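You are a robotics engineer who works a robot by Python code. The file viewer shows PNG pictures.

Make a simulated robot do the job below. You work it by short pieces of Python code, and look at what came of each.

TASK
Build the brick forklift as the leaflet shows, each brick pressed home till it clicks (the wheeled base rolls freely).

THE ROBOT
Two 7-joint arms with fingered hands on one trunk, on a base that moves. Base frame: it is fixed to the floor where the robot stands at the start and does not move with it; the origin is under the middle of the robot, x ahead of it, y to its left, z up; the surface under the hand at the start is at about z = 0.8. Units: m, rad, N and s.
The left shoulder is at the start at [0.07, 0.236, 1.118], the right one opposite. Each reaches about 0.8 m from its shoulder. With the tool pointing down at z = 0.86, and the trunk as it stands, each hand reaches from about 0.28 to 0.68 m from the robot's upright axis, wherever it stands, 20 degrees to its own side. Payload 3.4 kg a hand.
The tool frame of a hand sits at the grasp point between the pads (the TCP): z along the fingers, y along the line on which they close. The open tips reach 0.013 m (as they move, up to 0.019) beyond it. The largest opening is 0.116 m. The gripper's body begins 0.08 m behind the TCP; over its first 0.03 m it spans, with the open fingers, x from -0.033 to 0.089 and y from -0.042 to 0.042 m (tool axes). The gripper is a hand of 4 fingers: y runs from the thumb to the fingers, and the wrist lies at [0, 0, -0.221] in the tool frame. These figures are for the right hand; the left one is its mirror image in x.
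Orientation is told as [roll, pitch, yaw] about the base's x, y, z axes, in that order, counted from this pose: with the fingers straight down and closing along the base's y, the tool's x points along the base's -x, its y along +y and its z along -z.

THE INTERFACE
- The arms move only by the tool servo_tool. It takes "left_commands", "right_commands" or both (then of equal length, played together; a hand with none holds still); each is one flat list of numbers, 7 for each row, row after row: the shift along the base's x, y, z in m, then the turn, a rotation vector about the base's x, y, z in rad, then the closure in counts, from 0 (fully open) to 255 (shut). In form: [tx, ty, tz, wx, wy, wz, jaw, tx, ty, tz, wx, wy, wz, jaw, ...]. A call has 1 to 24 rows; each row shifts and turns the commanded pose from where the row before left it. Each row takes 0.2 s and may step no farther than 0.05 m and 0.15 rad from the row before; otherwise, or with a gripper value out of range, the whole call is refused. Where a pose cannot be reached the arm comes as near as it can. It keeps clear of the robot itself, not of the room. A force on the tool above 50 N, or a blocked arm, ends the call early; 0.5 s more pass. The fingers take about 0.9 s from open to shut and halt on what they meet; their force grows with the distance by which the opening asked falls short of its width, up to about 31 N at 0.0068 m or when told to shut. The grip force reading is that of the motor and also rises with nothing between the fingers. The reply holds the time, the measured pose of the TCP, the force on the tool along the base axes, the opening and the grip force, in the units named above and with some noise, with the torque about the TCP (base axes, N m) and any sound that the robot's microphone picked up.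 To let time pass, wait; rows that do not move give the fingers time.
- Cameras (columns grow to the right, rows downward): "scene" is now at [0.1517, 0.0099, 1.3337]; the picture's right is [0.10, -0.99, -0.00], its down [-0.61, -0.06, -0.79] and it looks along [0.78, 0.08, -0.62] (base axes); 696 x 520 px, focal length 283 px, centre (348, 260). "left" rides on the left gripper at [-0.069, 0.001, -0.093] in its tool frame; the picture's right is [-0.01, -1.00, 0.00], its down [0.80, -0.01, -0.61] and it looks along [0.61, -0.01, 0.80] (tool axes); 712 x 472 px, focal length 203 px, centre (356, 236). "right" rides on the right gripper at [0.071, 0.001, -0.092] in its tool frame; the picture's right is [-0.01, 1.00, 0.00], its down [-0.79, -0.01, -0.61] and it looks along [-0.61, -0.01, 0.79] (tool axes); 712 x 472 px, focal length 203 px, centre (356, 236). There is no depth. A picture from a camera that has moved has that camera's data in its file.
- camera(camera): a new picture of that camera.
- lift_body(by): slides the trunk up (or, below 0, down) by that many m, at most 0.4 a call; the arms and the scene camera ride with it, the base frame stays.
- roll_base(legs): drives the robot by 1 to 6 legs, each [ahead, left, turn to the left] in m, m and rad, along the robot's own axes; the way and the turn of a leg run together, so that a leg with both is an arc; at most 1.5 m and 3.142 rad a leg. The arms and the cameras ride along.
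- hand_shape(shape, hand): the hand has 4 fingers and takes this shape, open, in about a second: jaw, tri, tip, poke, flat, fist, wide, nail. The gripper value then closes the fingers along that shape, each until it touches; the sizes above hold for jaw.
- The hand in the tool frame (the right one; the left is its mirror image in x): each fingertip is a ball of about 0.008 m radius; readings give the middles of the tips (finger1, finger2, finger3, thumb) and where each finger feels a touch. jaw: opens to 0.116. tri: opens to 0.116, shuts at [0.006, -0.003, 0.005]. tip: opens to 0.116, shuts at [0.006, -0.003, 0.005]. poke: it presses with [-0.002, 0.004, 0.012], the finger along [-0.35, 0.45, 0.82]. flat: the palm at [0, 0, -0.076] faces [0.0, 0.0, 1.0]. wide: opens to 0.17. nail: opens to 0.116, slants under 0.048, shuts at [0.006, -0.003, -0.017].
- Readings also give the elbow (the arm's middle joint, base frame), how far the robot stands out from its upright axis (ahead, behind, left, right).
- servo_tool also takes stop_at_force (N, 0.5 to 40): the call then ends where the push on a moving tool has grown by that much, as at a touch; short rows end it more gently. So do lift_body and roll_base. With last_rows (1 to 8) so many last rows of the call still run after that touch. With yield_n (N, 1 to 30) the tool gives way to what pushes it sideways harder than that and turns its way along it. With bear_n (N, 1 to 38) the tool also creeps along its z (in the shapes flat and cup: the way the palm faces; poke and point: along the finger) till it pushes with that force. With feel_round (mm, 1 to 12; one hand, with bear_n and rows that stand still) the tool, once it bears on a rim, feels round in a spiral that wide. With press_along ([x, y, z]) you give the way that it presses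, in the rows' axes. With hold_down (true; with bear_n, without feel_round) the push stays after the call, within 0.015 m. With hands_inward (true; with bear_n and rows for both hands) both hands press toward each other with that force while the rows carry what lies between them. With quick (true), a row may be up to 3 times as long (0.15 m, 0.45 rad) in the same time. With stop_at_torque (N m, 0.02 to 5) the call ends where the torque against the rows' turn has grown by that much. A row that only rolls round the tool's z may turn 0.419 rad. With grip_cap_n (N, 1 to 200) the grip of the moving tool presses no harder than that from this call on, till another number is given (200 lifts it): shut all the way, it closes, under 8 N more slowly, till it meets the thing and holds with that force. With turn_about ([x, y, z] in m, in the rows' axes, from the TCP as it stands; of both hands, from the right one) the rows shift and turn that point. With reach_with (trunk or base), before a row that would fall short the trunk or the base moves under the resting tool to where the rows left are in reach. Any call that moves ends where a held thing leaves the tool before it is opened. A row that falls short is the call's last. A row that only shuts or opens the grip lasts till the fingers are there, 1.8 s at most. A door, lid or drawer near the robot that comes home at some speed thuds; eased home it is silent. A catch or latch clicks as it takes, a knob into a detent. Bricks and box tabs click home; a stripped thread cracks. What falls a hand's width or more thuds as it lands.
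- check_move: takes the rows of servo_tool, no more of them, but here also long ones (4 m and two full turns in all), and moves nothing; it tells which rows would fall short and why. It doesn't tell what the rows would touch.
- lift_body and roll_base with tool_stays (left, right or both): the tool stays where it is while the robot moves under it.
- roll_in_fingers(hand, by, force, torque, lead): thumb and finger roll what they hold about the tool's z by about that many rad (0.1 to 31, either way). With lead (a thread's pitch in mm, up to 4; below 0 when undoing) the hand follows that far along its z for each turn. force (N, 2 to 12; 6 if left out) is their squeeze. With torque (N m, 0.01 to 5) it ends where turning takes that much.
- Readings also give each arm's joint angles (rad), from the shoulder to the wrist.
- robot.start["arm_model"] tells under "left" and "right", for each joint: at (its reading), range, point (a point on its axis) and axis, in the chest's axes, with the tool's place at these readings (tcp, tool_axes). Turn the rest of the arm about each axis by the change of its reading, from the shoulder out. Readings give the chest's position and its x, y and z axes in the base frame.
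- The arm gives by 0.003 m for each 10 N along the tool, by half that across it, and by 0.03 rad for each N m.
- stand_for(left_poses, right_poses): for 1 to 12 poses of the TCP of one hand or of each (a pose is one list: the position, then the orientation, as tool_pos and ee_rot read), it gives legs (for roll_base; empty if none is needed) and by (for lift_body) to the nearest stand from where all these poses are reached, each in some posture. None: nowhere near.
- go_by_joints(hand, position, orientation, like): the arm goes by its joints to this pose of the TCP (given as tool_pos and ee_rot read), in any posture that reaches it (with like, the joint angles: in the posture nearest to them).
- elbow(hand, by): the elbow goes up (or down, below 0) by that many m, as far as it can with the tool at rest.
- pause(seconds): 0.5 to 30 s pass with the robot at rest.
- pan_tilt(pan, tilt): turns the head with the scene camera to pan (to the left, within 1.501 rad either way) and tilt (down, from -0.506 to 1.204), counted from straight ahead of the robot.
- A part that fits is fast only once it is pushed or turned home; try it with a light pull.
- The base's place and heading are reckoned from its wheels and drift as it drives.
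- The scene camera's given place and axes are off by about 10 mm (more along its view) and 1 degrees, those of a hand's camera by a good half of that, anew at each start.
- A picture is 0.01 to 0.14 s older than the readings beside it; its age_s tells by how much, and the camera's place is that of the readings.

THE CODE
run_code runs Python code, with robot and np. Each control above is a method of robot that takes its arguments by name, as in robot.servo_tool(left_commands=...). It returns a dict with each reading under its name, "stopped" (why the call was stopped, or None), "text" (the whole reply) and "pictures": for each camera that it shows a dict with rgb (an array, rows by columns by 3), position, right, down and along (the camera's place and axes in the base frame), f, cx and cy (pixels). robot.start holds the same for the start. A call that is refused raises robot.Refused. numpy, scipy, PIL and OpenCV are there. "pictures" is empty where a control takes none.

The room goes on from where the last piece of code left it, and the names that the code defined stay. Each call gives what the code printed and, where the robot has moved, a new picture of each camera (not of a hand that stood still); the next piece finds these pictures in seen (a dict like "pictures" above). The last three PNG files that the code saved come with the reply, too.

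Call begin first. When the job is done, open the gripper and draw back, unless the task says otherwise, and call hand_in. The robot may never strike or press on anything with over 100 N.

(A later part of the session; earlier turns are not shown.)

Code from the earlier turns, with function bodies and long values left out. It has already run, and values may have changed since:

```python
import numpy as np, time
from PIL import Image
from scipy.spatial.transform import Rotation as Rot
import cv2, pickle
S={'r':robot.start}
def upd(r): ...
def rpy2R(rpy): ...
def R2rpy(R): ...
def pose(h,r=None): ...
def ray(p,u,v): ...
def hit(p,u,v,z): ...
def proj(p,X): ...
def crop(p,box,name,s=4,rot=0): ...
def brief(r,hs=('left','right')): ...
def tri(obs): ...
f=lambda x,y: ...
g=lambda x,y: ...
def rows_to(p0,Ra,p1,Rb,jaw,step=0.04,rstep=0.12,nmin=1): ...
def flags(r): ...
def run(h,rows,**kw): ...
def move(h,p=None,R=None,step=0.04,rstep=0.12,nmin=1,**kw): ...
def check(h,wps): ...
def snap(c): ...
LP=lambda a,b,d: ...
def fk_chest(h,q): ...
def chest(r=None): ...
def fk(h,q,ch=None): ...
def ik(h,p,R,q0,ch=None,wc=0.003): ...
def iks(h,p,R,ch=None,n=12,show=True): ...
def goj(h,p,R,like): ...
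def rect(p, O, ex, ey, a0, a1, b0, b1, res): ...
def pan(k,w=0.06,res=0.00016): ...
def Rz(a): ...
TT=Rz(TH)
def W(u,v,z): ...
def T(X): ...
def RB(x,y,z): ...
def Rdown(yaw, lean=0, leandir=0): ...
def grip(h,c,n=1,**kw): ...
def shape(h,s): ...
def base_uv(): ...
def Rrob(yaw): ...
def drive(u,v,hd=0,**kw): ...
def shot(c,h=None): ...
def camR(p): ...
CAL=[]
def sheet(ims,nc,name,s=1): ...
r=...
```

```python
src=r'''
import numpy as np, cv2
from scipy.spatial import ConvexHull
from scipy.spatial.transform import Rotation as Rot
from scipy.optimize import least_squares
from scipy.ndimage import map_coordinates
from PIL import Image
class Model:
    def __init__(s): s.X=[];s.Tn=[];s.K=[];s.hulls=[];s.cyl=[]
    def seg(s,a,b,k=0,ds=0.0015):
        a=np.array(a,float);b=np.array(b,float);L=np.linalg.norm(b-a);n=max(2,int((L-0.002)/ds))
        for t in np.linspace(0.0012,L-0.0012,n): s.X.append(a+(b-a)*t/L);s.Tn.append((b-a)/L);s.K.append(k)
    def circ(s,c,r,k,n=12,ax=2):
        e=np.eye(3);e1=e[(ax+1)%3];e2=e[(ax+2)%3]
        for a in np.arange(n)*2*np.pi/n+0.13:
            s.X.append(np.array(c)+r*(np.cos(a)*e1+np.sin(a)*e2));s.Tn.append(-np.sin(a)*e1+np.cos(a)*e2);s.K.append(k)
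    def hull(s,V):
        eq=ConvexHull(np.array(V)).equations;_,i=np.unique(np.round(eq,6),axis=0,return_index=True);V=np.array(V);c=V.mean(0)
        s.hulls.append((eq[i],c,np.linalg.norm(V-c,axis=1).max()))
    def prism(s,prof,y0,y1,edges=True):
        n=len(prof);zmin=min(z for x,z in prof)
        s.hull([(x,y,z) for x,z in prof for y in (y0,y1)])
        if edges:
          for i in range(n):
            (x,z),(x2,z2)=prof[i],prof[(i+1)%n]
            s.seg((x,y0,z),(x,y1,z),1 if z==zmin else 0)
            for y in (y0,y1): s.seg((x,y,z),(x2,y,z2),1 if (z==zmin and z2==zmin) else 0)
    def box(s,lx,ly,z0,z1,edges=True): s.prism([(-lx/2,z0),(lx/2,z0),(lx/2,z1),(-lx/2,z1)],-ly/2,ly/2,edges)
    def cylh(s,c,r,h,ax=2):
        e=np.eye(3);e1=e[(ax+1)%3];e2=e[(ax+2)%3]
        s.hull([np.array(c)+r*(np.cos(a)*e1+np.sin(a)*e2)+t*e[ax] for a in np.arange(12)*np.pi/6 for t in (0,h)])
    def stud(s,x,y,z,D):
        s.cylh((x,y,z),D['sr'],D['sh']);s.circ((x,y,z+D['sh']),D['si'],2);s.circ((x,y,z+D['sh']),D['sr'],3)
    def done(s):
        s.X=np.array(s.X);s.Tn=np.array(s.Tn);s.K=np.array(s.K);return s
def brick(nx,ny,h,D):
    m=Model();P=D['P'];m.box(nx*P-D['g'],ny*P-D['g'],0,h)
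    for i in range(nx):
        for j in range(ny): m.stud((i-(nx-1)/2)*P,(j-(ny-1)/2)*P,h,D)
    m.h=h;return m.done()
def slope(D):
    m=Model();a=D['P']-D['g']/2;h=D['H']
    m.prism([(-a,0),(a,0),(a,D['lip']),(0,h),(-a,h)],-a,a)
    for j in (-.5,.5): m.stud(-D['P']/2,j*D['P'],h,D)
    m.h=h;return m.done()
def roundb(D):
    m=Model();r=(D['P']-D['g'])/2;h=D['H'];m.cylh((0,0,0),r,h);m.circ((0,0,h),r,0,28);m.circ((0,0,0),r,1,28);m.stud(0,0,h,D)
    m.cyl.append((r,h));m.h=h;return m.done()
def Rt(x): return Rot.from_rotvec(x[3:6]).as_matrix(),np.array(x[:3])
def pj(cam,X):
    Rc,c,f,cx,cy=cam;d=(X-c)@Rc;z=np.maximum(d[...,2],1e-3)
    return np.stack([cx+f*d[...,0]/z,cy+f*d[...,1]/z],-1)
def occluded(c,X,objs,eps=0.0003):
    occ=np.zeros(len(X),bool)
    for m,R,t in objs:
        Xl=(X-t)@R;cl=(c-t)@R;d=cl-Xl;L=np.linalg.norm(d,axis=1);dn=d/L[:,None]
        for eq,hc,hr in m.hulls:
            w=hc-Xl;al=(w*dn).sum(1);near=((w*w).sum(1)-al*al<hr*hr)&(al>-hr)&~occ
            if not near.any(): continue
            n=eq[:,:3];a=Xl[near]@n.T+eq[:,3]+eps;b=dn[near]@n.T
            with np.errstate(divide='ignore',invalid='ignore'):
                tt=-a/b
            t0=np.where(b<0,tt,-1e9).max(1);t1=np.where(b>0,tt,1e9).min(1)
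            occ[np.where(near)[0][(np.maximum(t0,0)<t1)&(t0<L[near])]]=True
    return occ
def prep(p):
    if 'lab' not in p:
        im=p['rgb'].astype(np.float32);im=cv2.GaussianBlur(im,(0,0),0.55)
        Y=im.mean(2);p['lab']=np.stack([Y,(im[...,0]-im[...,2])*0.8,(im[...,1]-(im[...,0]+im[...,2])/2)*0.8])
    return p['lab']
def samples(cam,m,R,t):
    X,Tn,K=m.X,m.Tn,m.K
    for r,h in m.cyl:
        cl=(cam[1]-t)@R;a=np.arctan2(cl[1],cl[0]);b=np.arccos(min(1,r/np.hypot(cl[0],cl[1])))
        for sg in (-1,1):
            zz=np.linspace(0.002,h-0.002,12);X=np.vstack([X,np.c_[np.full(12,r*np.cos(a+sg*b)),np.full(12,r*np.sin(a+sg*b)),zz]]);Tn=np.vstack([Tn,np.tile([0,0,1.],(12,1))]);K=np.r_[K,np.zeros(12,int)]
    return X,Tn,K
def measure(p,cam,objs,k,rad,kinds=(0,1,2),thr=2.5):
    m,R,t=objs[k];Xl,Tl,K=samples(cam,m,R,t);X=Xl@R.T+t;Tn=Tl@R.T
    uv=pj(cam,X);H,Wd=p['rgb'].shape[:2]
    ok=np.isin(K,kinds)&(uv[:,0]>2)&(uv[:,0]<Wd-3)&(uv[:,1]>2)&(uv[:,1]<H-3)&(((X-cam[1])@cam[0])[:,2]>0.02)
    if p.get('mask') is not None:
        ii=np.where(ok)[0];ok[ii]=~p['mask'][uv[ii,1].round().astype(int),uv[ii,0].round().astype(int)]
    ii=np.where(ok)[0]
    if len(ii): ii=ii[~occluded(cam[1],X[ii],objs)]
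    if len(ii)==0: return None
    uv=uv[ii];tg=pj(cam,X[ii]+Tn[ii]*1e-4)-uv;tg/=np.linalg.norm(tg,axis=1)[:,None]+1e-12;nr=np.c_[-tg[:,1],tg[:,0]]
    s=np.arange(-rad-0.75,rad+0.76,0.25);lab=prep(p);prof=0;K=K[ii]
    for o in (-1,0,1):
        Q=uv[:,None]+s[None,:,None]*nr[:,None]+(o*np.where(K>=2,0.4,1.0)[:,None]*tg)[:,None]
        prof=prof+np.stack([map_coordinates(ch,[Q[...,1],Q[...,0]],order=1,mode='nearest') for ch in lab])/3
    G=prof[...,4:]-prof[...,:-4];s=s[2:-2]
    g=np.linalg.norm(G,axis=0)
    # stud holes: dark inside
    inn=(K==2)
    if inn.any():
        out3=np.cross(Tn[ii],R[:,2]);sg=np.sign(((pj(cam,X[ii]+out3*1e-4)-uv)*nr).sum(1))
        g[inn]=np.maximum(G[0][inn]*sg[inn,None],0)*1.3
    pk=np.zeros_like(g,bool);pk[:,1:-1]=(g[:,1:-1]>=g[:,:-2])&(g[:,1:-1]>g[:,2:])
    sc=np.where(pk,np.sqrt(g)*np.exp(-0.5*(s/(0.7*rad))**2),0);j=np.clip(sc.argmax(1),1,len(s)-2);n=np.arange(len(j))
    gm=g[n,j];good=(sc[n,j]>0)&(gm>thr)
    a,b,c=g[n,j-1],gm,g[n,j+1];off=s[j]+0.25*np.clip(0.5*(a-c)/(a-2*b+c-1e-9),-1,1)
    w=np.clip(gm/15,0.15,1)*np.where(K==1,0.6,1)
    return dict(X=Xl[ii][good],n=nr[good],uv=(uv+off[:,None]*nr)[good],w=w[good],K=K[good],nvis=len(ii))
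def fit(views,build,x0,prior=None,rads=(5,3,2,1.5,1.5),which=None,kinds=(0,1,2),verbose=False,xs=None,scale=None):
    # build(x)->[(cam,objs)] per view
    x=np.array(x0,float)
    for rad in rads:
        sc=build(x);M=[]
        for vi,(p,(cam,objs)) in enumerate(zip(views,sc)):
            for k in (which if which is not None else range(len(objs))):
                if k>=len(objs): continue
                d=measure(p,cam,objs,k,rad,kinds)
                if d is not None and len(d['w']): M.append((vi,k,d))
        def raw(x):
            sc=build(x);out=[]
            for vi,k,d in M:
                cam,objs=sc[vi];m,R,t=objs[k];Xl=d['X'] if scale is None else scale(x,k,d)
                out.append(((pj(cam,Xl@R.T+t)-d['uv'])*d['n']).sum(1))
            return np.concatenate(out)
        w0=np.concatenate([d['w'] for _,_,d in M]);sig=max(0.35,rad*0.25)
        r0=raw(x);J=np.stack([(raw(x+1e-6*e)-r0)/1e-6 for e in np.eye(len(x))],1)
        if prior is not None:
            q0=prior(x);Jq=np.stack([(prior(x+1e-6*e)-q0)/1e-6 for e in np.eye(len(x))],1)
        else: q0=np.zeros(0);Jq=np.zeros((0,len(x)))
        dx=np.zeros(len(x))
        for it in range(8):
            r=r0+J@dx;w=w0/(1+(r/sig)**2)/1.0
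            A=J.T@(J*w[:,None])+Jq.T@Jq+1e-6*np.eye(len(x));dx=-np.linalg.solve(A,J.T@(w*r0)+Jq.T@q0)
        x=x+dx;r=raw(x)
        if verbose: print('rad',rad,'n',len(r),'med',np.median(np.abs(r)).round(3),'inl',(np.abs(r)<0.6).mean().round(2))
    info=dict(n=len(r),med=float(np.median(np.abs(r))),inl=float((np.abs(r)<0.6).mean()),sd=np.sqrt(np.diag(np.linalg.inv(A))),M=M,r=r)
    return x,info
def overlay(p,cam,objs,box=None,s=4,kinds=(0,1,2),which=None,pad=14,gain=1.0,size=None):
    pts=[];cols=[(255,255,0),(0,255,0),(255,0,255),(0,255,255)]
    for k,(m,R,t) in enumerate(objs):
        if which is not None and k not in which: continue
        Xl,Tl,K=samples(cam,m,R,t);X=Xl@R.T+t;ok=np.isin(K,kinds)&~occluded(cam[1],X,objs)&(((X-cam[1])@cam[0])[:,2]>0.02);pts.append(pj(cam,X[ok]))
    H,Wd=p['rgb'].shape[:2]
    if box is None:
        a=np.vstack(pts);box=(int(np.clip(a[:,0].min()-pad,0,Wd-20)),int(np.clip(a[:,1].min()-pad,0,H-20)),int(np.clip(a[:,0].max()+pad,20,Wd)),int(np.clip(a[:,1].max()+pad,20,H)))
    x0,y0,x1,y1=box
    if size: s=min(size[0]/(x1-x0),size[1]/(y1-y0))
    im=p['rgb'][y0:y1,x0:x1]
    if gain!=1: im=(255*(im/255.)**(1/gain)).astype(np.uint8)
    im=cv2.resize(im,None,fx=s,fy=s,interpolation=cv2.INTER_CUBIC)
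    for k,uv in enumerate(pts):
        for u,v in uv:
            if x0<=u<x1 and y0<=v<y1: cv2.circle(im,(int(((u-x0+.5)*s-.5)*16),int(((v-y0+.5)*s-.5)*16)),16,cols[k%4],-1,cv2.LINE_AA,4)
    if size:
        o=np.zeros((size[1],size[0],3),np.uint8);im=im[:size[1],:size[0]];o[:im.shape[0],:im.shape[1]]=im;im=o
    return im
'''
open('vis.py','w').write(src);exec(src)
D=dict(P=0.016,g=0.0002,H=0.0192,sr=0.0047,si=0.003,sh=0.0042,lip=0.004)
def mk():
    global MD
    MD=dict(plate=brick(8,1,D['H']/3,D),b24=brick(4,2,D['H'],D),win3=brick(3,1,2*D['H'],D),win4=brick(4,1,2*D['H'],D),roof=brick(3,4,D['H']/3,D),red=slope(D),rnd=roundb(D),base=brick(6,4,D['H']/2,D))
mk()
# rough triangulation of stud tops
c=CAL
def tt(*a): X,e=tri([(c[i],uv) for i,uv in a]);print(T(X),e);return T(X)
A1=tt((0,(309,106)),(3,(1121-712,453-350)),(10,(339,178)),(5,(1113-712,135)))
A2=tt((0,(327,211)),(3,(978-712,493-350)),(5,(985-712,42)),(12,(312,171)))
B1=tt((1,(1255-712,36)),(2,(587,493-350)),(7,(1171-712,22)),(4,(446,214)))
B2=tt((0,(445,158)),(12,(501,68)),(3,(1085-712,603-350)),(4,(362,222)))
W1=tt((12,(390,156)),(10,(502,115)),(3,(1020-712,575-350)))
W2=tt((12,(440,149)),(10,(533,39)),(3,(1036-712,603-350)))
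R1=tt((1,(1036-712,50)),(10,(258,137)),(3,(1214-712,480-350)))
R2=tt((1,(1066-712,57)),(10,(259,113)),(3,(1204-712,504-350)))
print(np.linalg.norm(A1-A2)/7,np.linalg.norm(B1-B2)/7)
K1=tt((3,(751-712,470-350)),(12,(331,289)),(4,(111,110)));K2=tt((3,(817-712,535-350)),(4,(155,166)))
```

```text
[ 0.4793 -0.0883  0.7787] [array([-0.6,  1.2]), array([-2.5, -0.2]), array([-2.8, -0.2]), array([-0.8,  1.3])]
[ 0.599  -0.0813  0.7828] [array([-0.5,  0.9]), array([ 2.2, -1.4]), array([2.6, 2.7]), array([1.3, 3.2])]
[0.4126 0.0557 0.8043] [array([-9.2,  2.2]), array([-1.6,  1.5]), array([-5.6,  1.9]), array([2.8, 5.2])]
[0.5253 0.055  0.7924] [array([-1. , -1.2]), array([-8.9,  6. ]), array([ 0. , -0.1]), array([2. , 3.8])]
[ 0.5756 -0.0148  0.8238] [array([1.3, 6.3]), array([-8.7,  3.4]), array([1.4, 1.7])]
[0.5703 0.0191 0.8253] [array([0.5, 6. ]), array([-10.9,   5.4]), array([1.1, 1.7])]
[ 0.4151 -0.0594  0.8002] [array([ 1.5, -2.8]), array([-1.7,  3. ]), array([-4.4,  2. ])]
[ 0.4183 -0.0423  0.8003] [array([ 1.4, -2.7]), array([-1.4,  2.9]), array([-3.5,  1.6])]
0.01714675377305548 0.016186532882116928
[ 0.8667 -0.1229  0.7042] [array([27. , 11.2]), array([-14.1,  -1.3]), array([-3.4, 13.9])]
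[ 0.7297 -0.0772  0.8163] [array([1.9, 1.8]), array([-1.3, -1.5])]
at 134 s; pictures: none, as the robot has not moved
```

```python
OBS={'A1':[(0,(309,106)),(3,(1121-712,453-350)),(10,(339,178)),(5,(1113-712,135)),(1,(1015-712,159)),(2,(391,428-350)),(4,(387,99)),(6,(318,132)),(7,(999-712,130)),(8,(293,479-350)),(9,(1029-712,504-350)),(11,(1014-712,120))],
'A2':[(0,(327,211)),(3,(978-712,493-350)),(5,(985-712,42)),(12,(312,171)),(1,(1038-712,263)),(2,(310,552-350)),(4,(279,130)),(7,(1026-712,238)),(8,(325,570-350)),(9,(1110-712,583-350)),(11,(1103-712,172))],
'B1':[(1,(1255-712,36)),(2,(587,493-350)),(7,(1171-712,22)),(4,(446,214)),(5,(1075-712,264))],
'B2':[(0,(445,158)),(12,(501,68)),(3,(1085-712,603-350)),(4,(362,222)),(5,(999-712,218)),(7,(1135-712,167)),(9,(1221-712,413-350)),(6,(394,249))],
'W1':[(12,(390,156)),(10,(502,115)),(3,(1010-712,565-350)),(11,(1131-712,115))],
'W2':[(12,(440,149)),(10,(533,39)),(3,(1024-712,593-350)),(11,(1153-712,73))],
'R1':[(1,(1036-712,50)),(10,(258,137)),(3,(1214-712,480-350)),(6,(389,89)),(9,(976-712,397-350))],
'R2':[(1,(1066-712,57)),(10,(259,113)),(3,(1204-712,504-350)),(6,(398,108)),(9,(997-712,379-350))]}
def camof(p,cal):
    Rc=camR(p);U,_,Vt=np.linalg.svd(Rc);Rc=U@Vt
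    return (Rc@Rot.from_rotvec(cal[3:6]).as_matrix(),p['position']+Rc@cal[:3],p['f']*(1+(cal[6] if len(cal)>6 else 0)),p['cx']-0.5,p['cy']-0.5)
names=list(OBS)
def res(x,k1=True):
    out=[]
    for i,n in enumerate(names):
        X=x[8+3*i:11+3*i]
        for vi,uv in OBS[n]:
            cam=camof(CAL[vi],x[:7]);q=pj(cam,X)-cam[3:5];q=q*(1+x[7]*(q@q)/203**2)+cam[3:5];out.append(q-np.array(uv)+0.5)
    return np.concatenate(out)
x0=np.r_[np.zeros(8),np.concatenate([tri([(CAL[i],uv) for i,uv in OBS[n]])[0] for n in names])]
for pr in (1e5,1):
    s=least_squares(lambda x:np.r_[res(x),x[6:8]*pr],x0,loss='soft_l1',x_scale=1e-3);x=s.x
    print(x[:8],np.median(np.abs(res(x))));print(T(x[8:].reshape(-1,3)));print(np.round(res(x).reshape(-1,2),1).T)
    if pr>1: xb=x.copy()
```

```text
[ 0.0006  0.0069 -0.0019 -0.0117 -0.0051 -0.0114 -0.     -0.    ] 0.7848611652669462
[[ 0.4837 -0.0844  0.8083]
 [ 0.5933 -0.0771  0.8102]
 [ 0.4173  0.0571  0.8095]
 [ 0.5278  0.0507  0.8085]
 [ 0.5781 -0.0175  0.8295]
 [ 0.5716  0.0155  0.8338]
 [ 0.4237 -0.0597  0.822 ]
 [ 0.4266 -0.0442  0.8216]]
[[ 0.5  0.8  1.1 -0.1 -1.6 -0.4  0.6 -1.   0.1  0.3 -0.8 -1.   0.9  1.4 -1.4  1.4 -1.3 -0.1  0.5  0.7 -0.5  1.  -1.  -2.5 -1.1  1.9  0.7  0.3  0.6 -2.  -1.7
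   0.7 -1.   0.5  4.3 -1.4 -1.1 -1.8  7.4  0.9 -0.6 -1.  10.2  2.7 -0.2  1.1  0.5 -1.7 -0.3 -0.4  2.   0.4  0.2  0.2]
 [ 0.3  0.4 -0.9  0.1  0.2 -0.1 -0.8  2.5  0.3 -0.  -2.3  0.3  0.2  0.  -2.1 -2.2  0.  -0.4 -0.9  0.7  2.2 -0.8 -0.3 -0.1  0.9 -1.4  2.2  0.5 -1.9 -0.9 -1.5
   0.9  1.4 -0.7  1.3 -0.7  1.4 -0.7  2.5  2.3  0.5 -0.2  4.9  0.7  0.1  0.4  0.1  0.7 -2.7  0.5  0.3 -0.4 -0.  -4.3]]
[ 0.0005  0.0052  0.0033 -0.0215 -0.0065 -0.0077 -0.0248 -0.0183] 0.7669726799404657
[[ 0.4838 -0.084   0.8084]
 [ 0.5931 -0.0774  0.8108]
 [ 0.4172  0.0564  0.8115]
 [ 0.528   0.0507  0.8092]
 [ 0.5784 -0.0178  0.8289]
 [ 0.5726  0.016   0.8316]
 [ 0.4243 -0.0594  0.8221]
 [ 0.4273 -0.0441  0.8219]]
[[ 0.7  1.1  1.3 -0.2 -1.5 -0.   0.4 -0.9  0.1  0.2 -0.7 -0.7  1.   0.8 -1.7  0.8 -1.  -0.2  0.5  1.  -0.4  1.1 -1.2 -1.7 -1.9  1.9  1.   1.2  0.6 -1.6 -1.4
   0.8 -0.8  0.8  4.8 -1.1 -1.1 -1.2  7.2  0.7 -0.3 -1.1 10.   2.8 -0.4  1.2  0.2 -1.9 -0.4 -0.4  1.9  0.3  0.1  0. ]
 [ 0.5  0.2 -1.4 -0.2  0.3 -0.5 -0.6  2.7  0.5 -0.  -2.6  0.3 -0.1  0.  -1.8 -2.3 -0.  -0.4 -0.7  0.7  2.2 -0.9 -0.4 -0.1  1.5 -1.   1.7  0.5 -1.9 -0.6 -1.6
   0.6  1.6 -0.8  1.9 -0.9  1.1 -0.7  2.1  2.3  0.6 -0.2  3.9  0.9 -0.1  0.4  0.4  1.  -2.2  0.3  0.4 -0.2  0.2 -3.8]]
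at 134 s; pictures: none, as the robot has not moved
```

```python
CALP={'right':np.r_[xb[:6],0]}
# nominal mount in tool frame
MN={'right':(np.mean([Rot.from_matrix(p['tR'].T@camR(p)).as_rotvec() for p in CAL],0),np.mean([p['tR'].T@(p['position']-p['tp']) for p in CAL],0))}
print(MN)
def toolcam(h):
    Rm=Rot.from_rotvec(MN[h][0]).as_matrix();cal=CALP[h]
    return (Rm@Rot.from_rotvec(cal[3:6]).as_matrix(),MN[h][1]+Rm@cal[:3],203.4*(1+cal[6]),355.5,235.5)
def bp(cam,u,v,n,d0):
    d=cam[0]@np.array([(u-cam[3])/cam[2],(v-cam[4])/cam[2],1]);n=np.array(n);return cam[1]+d*(d0-n@cam[1])/(n@d)
tc=toolcam('right');print(tc[1])
print(pj(tc,np.array([[0.019,0.066,0.005],[0.019,-0.066,0.005],[-0.019,0.066,0.005],[-0.019,-0.066,0.005]])))
for n,uv in [('open tip',(233,192)),('open tip',(480,190)),('open kn',(207,240)),('open kn',(505,238)),('base',(225,335)),('base',(483,335)),('c220 tip',(325,189)),('c220 tip',(384,189)),('kn',(245,232)),('kn',(467,230))]:
    print(n,bp(tc,*uv,[1,0,0],0.019))
crop(CAL[0],(150,160,560,380),'a.png',4)
```

```text
{'right': (array([-0.5097, -0.5139,  1.5182]), array([ 0.0714,  0.0004, -0.091 ]))}
[ 0.067   0.001  -0.0968]
[[478.9475 189.4866]
 [234.31   189.0128]
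 [457.2895 243.5446]
 [255.6984 242.6028]]
open tip [ 0.019  -0.065   0.0014]
open tip [0.019  0.0663 0.0044]
open kn [ 0.019  -0.0552 -0.0386]
open kn [ 0.019   0.0564 -0.0366]
base [ 0.019  -0.0302 -0.0738]
base [ 0.019   0.0306 -0.0732]
c220 tip [ 0.019  -0.0167  0.0052]
c220 tip [0.019  0.0152 0.0054]
kn [ 0.019  -0.0432 -0.0335]
kn [ 0.019   0.0443 -0.0316]
at 134 s; pictures: a.png
```

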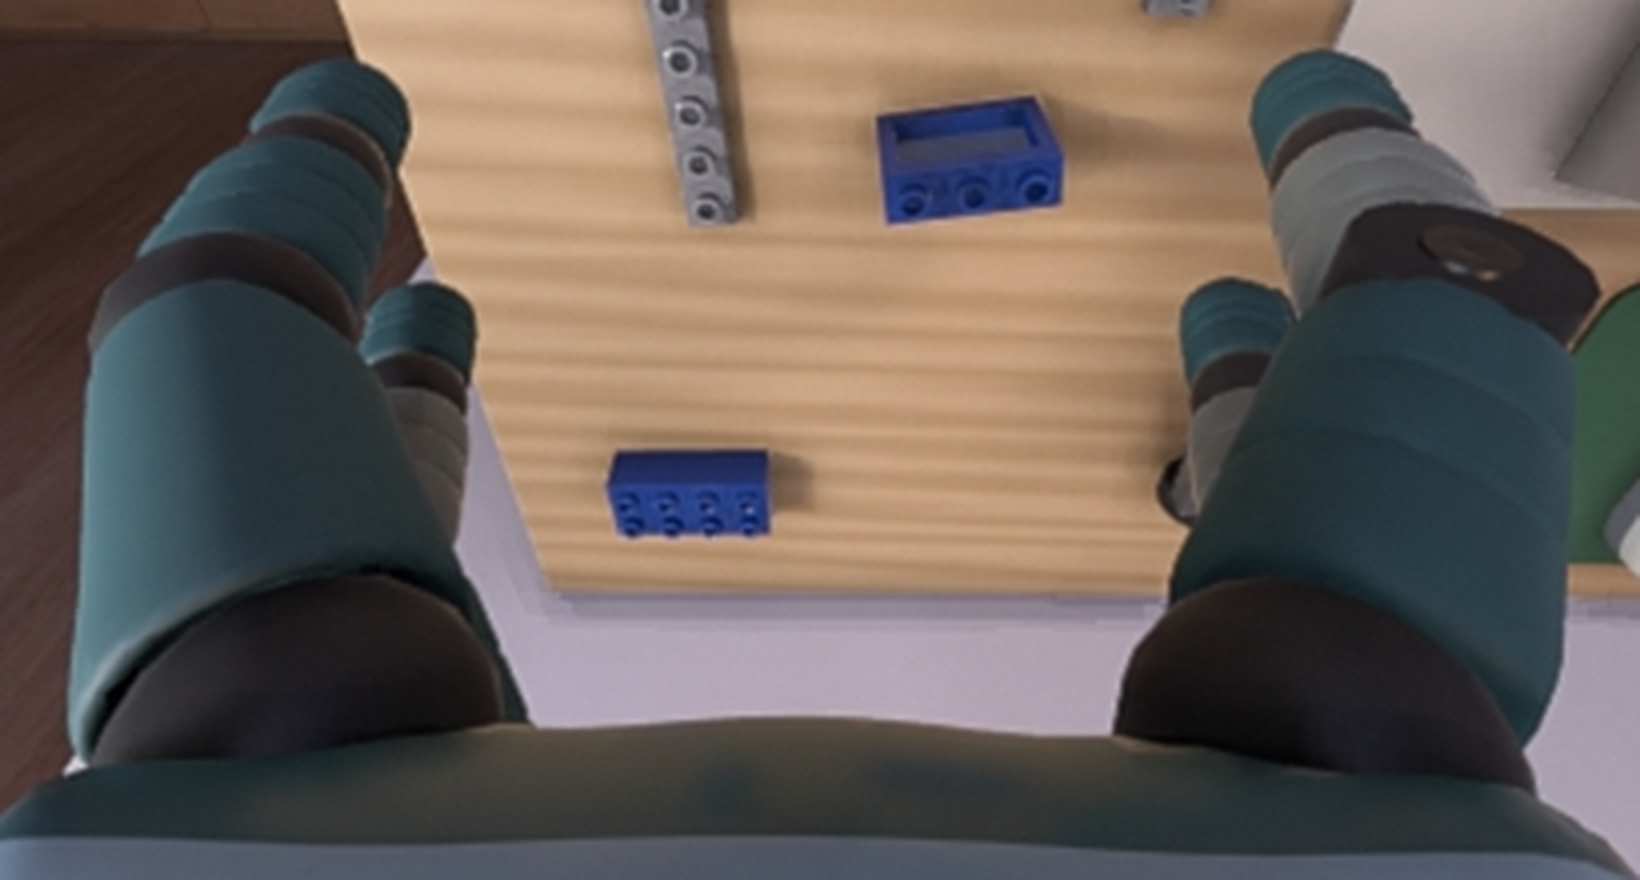

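```python
def finger_spheres(tips):
    out=[]
    for x,y,z in tips:
        sg=np.sign(y);b=np.array([0.030,-0.075]);t=np.array([abs(y),z]);d=t-b;L=np.linalg.norm(d);l=0.0462
        hh=np.sqrt(max(l*l-L*L/4,0));k=b+d/2+hh*np.array([d[1],-d[0]])/L
        for s in np.linspace(0,1,9):
            q=b+(k-b)*s;out.append((x,sg*q[0],q[1],0.014-0.0015*s))
            q=k+(t-k)*s;out.append((x,sg*q[0],q[1],0.011-0.003*s))
    return np.array(out)
def fmask(h,tips,margin=0.0008):
    cam=toolcam(h);uu,vv=np.meshgrid(np.arange(712),np.arange(472))
    d=np.stack([(uu-cam[3])/cam[2],(vv-cam[4])/cam[2],np.ones(uu.shape)],-1).astype(np.float32);d/=np.linalg.norm(d,axis=-1,keepdims=True)
    m=vv>(335 if h=='right' else 438)
    for x,y,z,r in finger_spheres(tips):
        c=(np.array([x,y,z])-cam[1])@cam[0];L=np.linalg.norm(c);m|=(d@(c/L).astype(np.float32))>np.sqrt(1-min(1,((r+margin)/L)**2))
    return cv2.dilate(m.astype(np.uint8),np.ones((3,3)))>0
m0=fmask('right',robot.start['right_fingertips'])
for p in CAL:p['mask']=m0
im=CAL[0]['rgb'].copy();im[m0]=im[m0]//2+[100,0,0];Image.fromarray(im).save('c.png')
X=T(xb[8:].reshape(-1,3));ZT=0.7985
def p2(a,b): return [(a[0]+b[0])/2,(a[1]+b[1])/2,np.arctan2(b[1]-a[1],b[0]-a[0])]
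iA=p2(X[0],X[1]);iB=p2(X[2],X[3]);iW=p2(X[4],X[5]);iR=p2(X[6],X[7]);iR[2]-=np.pi/2;iR[0]+=0.008*np.cos(iR[2]);iR[1]+=0.008*np.sin(iR[2])
def ontable(name,u,v,yaw,z=None): return (MD[name],TT@Rz(yaw),W(u,v,ZT if z is None else z))
cam=camof(CAL[3],CALP['right']);a=T(bp(cam,751-712,470-350,[0,0,1],0.822));b=T(bp(cam,817-712,535-350,[0,0,1],0.822));iK=p2(a,b);iK[0]-=0.008;print(a,b)
objs=[ontable('plate',*iA),ontable('plate',*iB),ontable('win3',*iW),ontable('red',*iR),ontable('b24',*iK)]
sheet([overlay(CAL[i],camof(CAL[i],CALP['right']),objs,size=(1500,700)) for i in (3,10)],1,'a.png')
```

```text
[ 0.7373 -0.1191  0.822 ] [ 0.7362 -0.0706  0.822 ]
at 134 s; pictures: c.png, a.png
```

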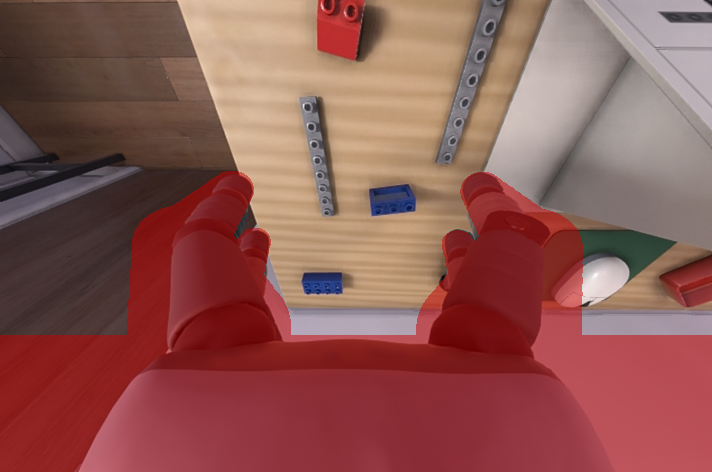

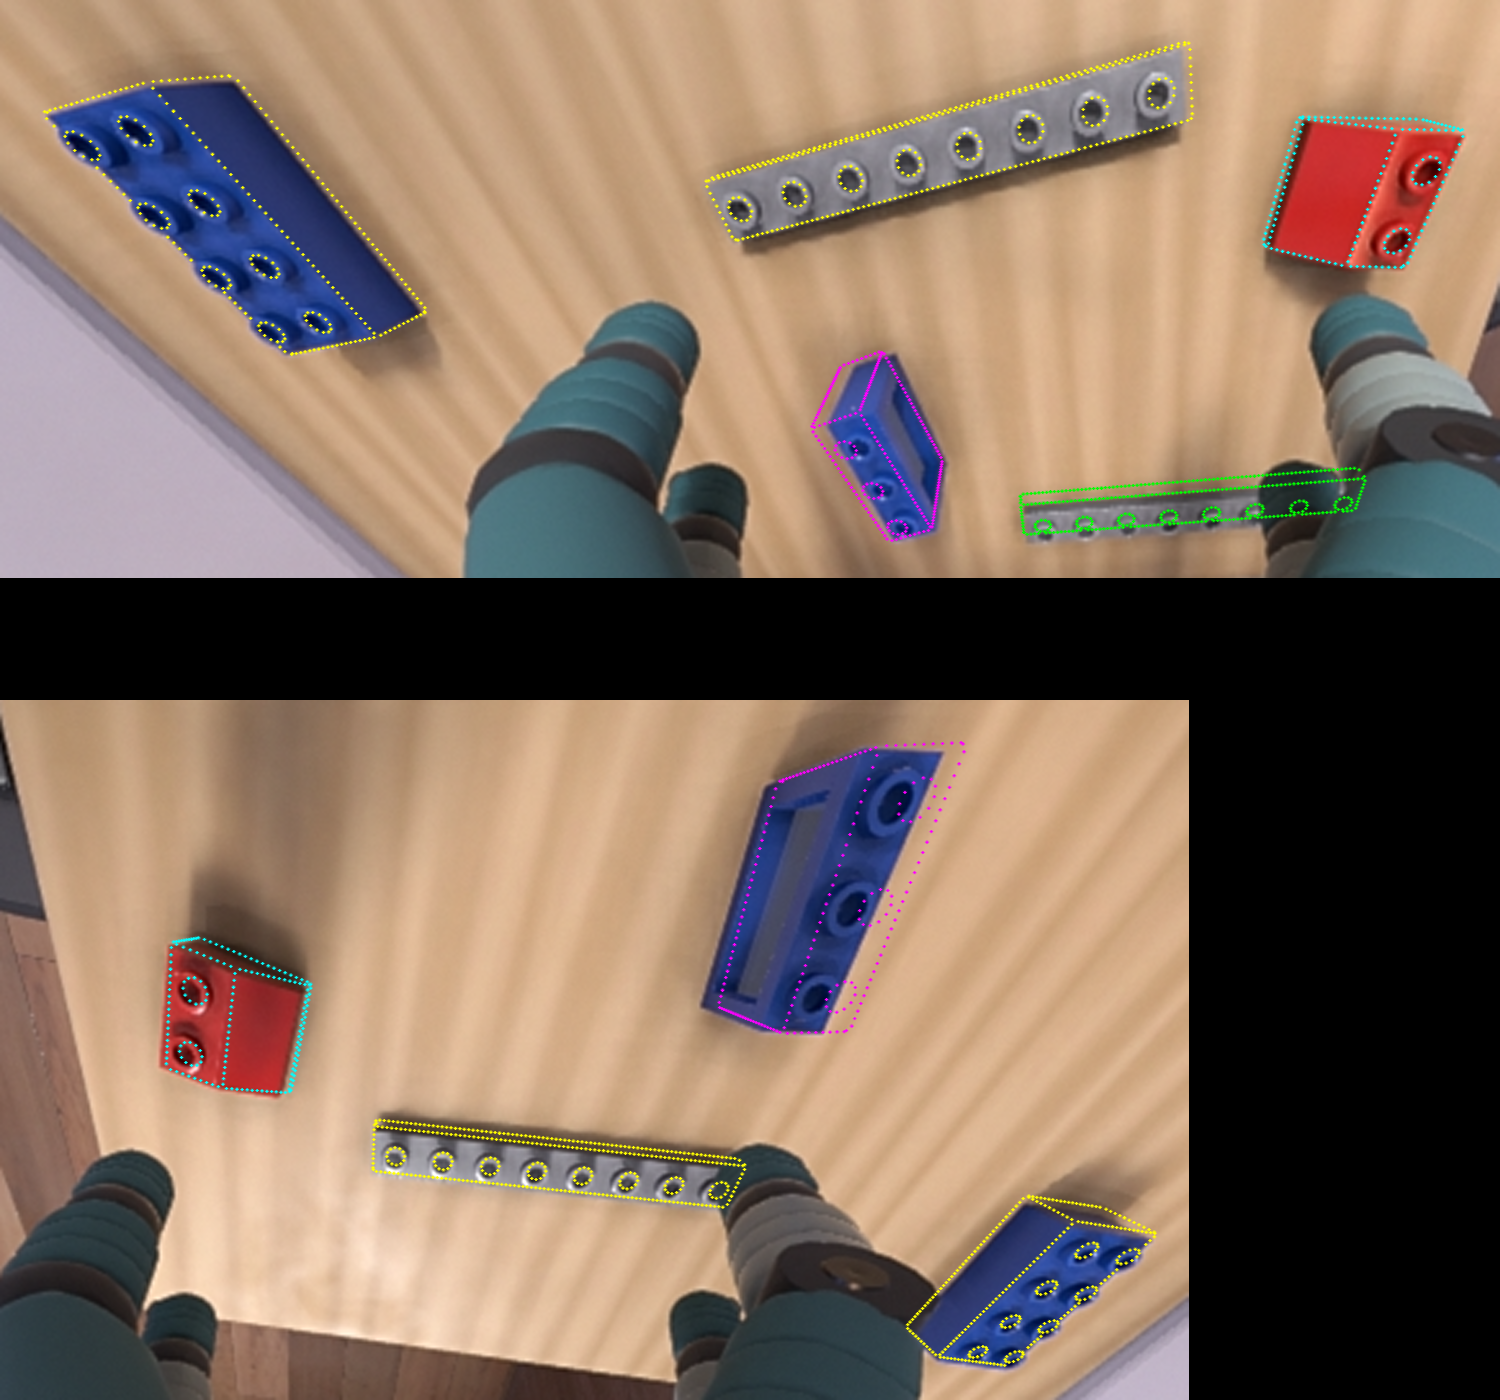

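```python
def finger_spheres(tips):
    out=[]
    for x,y,z in tips:
        sg=np.sign(y);b=np.array([0.028,-0.08]);t=np.array([abs(y),z]);d=t-b;L=np.linalg.norm(d);l1,l2=0.051,0.0435
        a=(l1*l1-l2*l2+L*L)/(2*L);hh=np.sqrt(max(l1*l1-a*a,0));k=b+d/L*a+hh*np.array([d[1],-d[0]])/L
        for s in np.linspace(0,1,9):
            q=b+(k-b)*s;out.append((x,sg*q[0],q[1],0.0128-0.0005*s))
            q=k+(t-k)*s;out.append((x,sg*q[0],q[1],0.0115-0.0033*s))
    return np.array(out)
m0=fmask('right',robot.start['right_fingertips'])
for p in CAL:p['mask']=m0
im=CAL[0]['rgb'].copy();im[m0]=im[m0]//2+[100,0,0];Image.fromarray(im).save('c.png')
MD['win3']=brick(3,1,0.032,D)
ON=['plate','plate','win3','red','b24'];NV=len(CAL)
def pert(cam,d): return (Rot.from_rotvec(d[3:]).as_matrix()@cam[0],cam[1]+d[:3])+cam[2:]
# x: cal7, zt, scale, dsh, dsi, gap, 5*(u,v,yaw,dh), views
def build(x):
    objs=[ontable(n,*x[12+4*k:15+4*k],z=x[7]) for k,n in enumerate(ON)]
    return [(pert(camof(p,x[:7]),x[32+6*i:38+6*i]),objs) for i,p in enumerate(CAL)]
def scale(x,k,d):
    m=MD[ON[k]];X=d['X'].copy();K=d['K'];st=K>=2
    ext=np.abs(m.X[m.K<2][:,:2]).max(0)
    Y=X.copy();Y[:,:2]*=1+x[8];Y[~st,:2]-=x[11]/2*X[~st,:2]/ext
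    Y[:,2]=np.where(st,X[:,2]+x[15+4*k]+x[9],X[:,2]*(1+x[15+4*k]/m.h))
    cen=(np.floor((X[:,:2]+ext+D['g']/2)/D['P'])+0.5)*D['P']-ext-D['g']/2
    Y[st,:2]+=(X[st,:2]-cen[st])/D['si']*x[10]
    return Y
def prior(x): return np.r_[(x[32:].reshape(-1,6)/[.001,.001,.001,.003,.003,.003]).ravel()*2,x[6]/0.002,x[8]/0.01,x[9:12]/0.0005,x[15:32:4]/0.002]
x0=np.r_[CALP['right'],ZT,0,0,0,0,iA,0,iB,0,iW,0,iR,0,iK,0,np.zeros(6*NV)]
t0=time.time();x,info=fit(CAL,build,x0,prior,rads=(6,4,3,2,1.5,1.5),verbose=True,scale=scale);print(time.time()-t0)
print('cal',x[:7],'zt',x[7],'sc,dsh,dsi,gap (mm)',x[8:12]*1000);print(x[12:32].reshape(-1,4));print(x[32:].reshape(-1,6)*1000)
xc=x.copy()
sheet([overlay(CAL[i],*build(x)[i],size=(1500,620)) for i in (3,10)],1,'a.png')
```

```text
rad 6 n 14545 med 0.403 inl 0.61
rad 4 n 14508 med 0.209 inl 0.84
rad 3 n 14458 med 0.203 inl 0.84
rad 2 n 14156 med 0.191 inl 0.85
rad 1.5 n 13717 med 0.18 inl 0.88
rad 1.5 n 13683 med 0.179 inl 0.88
8.933656930923462
cal [ 0.0014  0.0086 -0.0027  0.0002 -0.0115 -0.0044 -0.0003] zt 0.8001729908541068 sc,dsh,dsi,gap (mm) [-5.5723  0.3637 -0.2522  0.1647]
[[ 0.5382 -0.0816  0.0569 -0.001 ]
 [ 0.4727  0.0573 -0.0696 -0.0009]
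 [ 0.5716 -0.0021  1.6895 -0.0005]
 [ 0.4318 -0.0529 -0.2271 -0.0011]
 [ 0.7286 -0.0977  1.5796 -0.0011]]
[[ 0.285   0.4069 -0.3636  1.1371 -0.236   1.2968]
 [-0.3269 -0.1652  0.3525 -0.2925  0.1609 -1.3672]
 [-0.07   -0.8959  0.559   0.0407  0.143  -0.7528]
 [-0.3512  0.234  -0.0237 -0.4217  0.4134 -0.8259]
 [-0.6283  0.2445  0.0841  0.133   1.0397 -1.4781]
 [ 0.2769  0.0159  0.5364  0.7104 -0.0793  0.9761]
 [ 0.3561 -0.0153 -0.0027 -0.3549 -0.375  -0.4319]
 [ 0.5179 -0.2407 -0.0015  0.2461 -0.0943  0.4708]
 [ 0.3516 -0.4821  0.0703 -0.9835 -0.4441 -0.2174]
 [-0.129   1.0469 -0.2952  0.9547  0.908   0.308 ]
 [ 0.1896 -0.1305 -0.4939 -0.5502 -0.3532  0.3734]
 [-0.5458 -0.2637  0.6567 -1.03    0.8064  0.7207]
 [ 0.074   0.2451 -1.0785  0.1167  0.2318  0.6891]]
at 134 s; pictures: c.png, a.png
```

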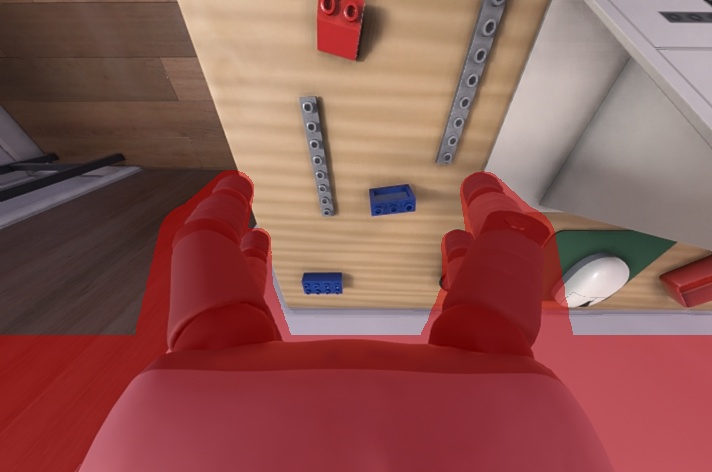

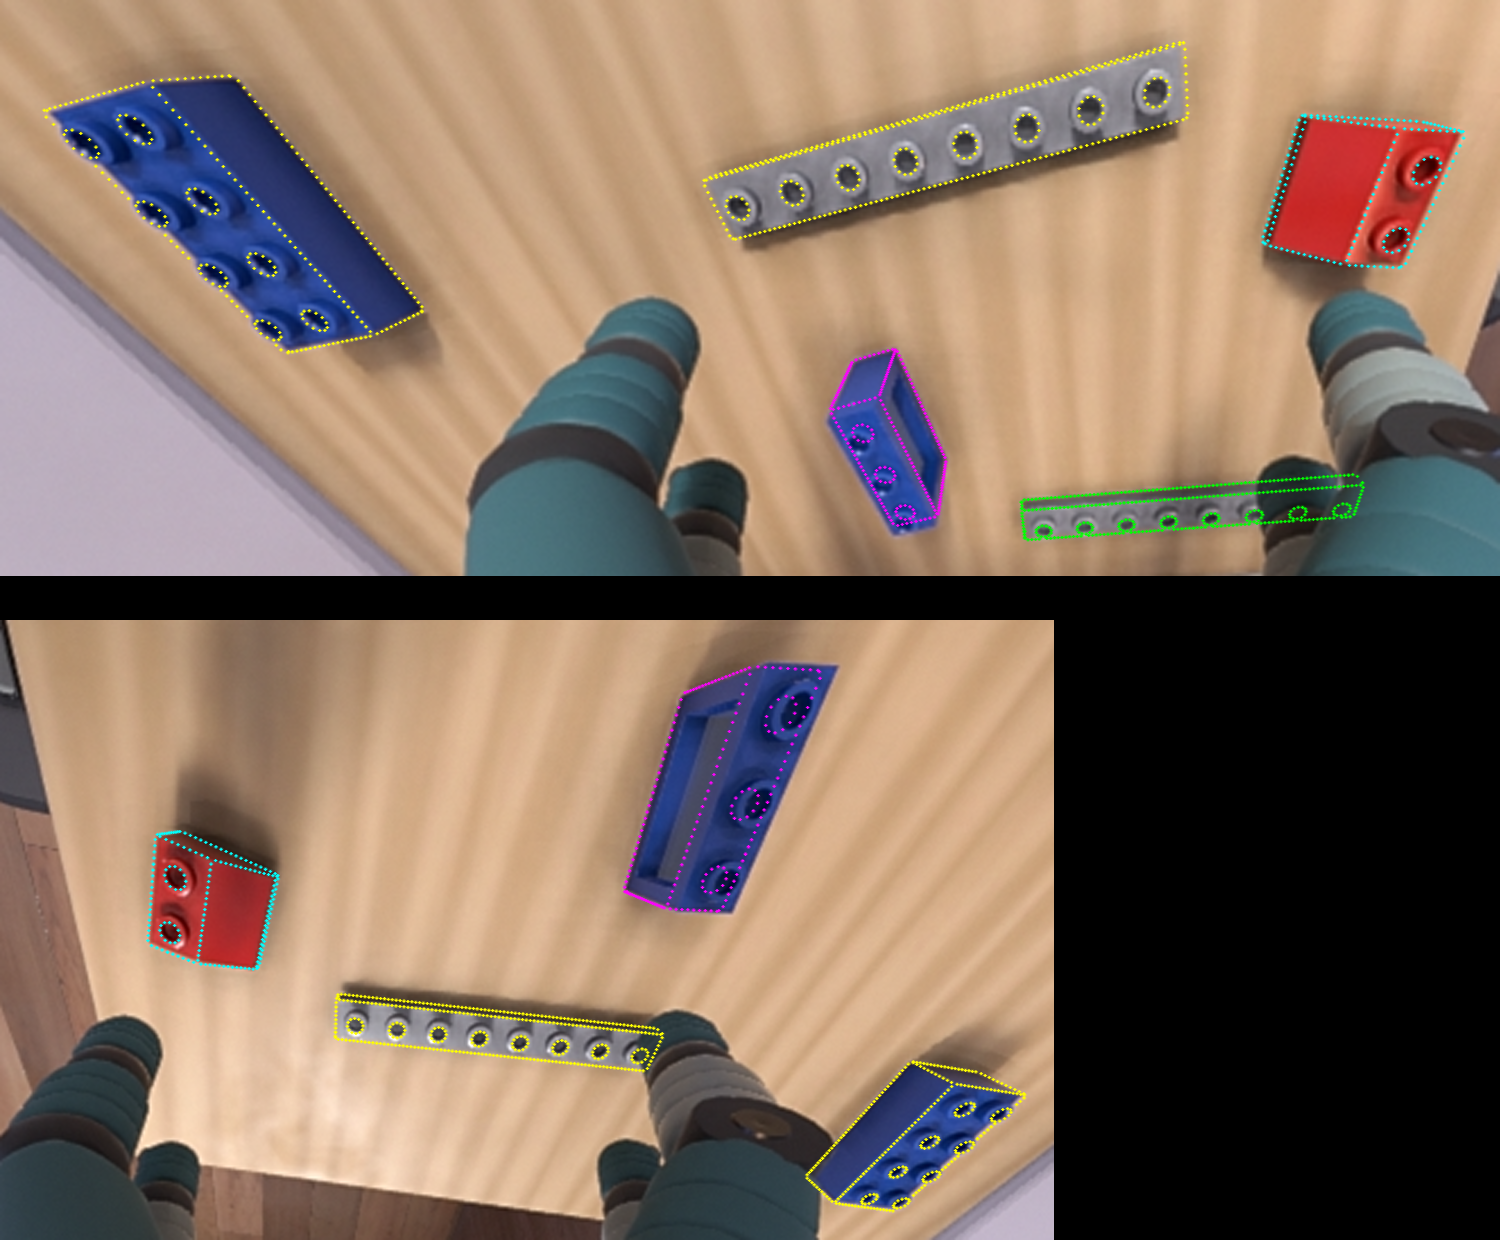

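```python
D.update(si=0.00275,sh=0.0045);mk()
x0=xc.copy();x0[9:11]=0;x0[15:32:4]=-0.001
x,info=fit(CAL,build,x0,prior,rads=(4,3,2,1.5,1.5),verbose=True,scale=scale)
print('cal',x[:7],'zt',x[7],'sc,dsh,dsi,gap (mm)',x[8:12]*1000);print(x[12:32].reshape(-1,4)*[1,1,1,1000]);print(x[32:].reshape(-1,6)*1000)
xc=x.copy()
# compare with tool readings
for i,p in enumerate(CAL):
    cam=build(x)[i][0];print(p['tR'].T@(cam[1]-p['tp']),Rot.from_matrix(p['tR'].T@cam[0]).as_rotvec())
# residual bias per kind
r=info['r'];K=np.concatenate([d['K'] for _,_,d in info['M']]);kk=np.concatenate([np.full(len(d['K']),k) for _,k,d in info['M']])
for k in range(5): print(ON[k],[np.round(np.median(np.abs(r[(K==j)&(kk==k)])),2) for j in range(3)])
sheet([overlay(CAL[i],*build(x)[i],size=(800,700),which=[k]) for i,k in ((10,2),(3,4),(8,3),(12,1))],2,'a.png')
```

```text
rad 4 n 14638 med 0.2 inl 0.88
rad 3 n 14600 med 0.198 inl 0.88
rad 2 n 14475 med 0.186 inl 0.9
rad 1.5 n 14199 med 0.18 inl 0.91
rad 1.5 n 14217 med 0.18 inl 0.91
cal [ 0.0014  0.0086 -0.0025  0.0004 -0.0116 -0.004  -0.0009] zt 0.8001090603881235 sc,dsh,dsi,gap (mm) [-5.6814  0.0805 -0.0257  0.234 ]
[[ 0.5382 -0.0816  0.0564 -0.9029]
 [ 0.4728  0.0573 -0.0698 -0.8346]
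 [ 0.5716 -0.0022  1.6927 -1.408 ]
 [ 0.4319 -0.0528 -0.2276 -0.9425]
 [ 0.7286 -0.0978  1.5792 -1.0961]]
[[ 0.2742  0.4251 -0.3995  1.0672 -0.302   1.4257]
 [-0.3095 -0.1645  0.325  -0.2137  0.181  -1.3352]
 [-0.0631 -0.9061  0.5247  0.1112  0.13   -0.8855]
 [-0.3582  0.2169 -0.0309 -0.4532  0.4251 -0.9084]
 [-0.5534  0.2239  0.0709  0.2167  1.1285 -1.5673]
 [ 0.2702  0.0092  0.554   0.7385 -0.1976  0.9574]
 [ 0.3788  0.0064  0.0146 -0.4349 -0.4907 -0.5029]
 [ 0.5194 -0.2106 -0.0479  0.1425 -0.2554  0.3548]
 [ 0.3382 -0.4863  0.0715 -0.9708 -0.4112 -0.1703]
 [-0.1167  1.032  -0.2666  1.1454  0.919   0.2834]
 [ 0.1223 -0.1631 -0.6108 -0.5048 -0.6246  0.4117]
 [-0.472  -0.304   0.7923 -0.8146  0.8845  0.675 ]
 [-0.0303  0.3212 -0.9974 -0.1951  0.1827  0.9747]]
[ 0.0654  0.0022 -0.0967] [-0.5004 -0.5232  1.5184]
[ 0.0672  0.0016 -0.0976] [-0.4995 -0.523   1.5166]
[ 0.067   0.0026 -0.099 ] [-0.4971 -0.5264  1.5192]
[ 0.0649  0.0034 -0.0983] [-0.5006 -0.5213  1.5203]
[ 0.0651  0.0021 -0.098 ] [-0.501  -0.5193  1.5196]
[ 0.065   0.0029 -0.098 ] [-0.4996 -0.5247  1.5205]
[ 0.0664  0.003  -0.0984] [-0.498  -0.5266  1.5154]
[ 0.0667  0.0018 -0.0988] [-0.4974 -0.5203  1.5179]
[ 0.0665  0.0012 -0.0993] [-0.4994 -0.5227  1.5189]
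[ 0.0672  0.0008 -0.0997] [-0.5006 -0.5238  1.5177]
[ 0.0654  0.0002 -0.0985] [-0.4996 -0.523   1.5149]
[ 0.0657  0.0009 -0.0981] [-0.5017 -0.5246  1.5186]
[ 0.0665  0.0006 -0.0974] [-0.4994 -0.5239  1.5187]
plate [np.float64(0.14), np.float64(0.29), np.float64(0.16)]
plate [np.float64(0.18), np.float64(0.08), np.float64(0.21)]
win3 [np.float64(0.21), np.float64(0.1), np.float64(0.24)]
red [np.float64(0.22), np.float64(0.21), np.float64(0.26)]
b24 [np.float64(0.18), np.float64(0.17), np.float64(0.27)]
at 134 s; pictures: a.png
```

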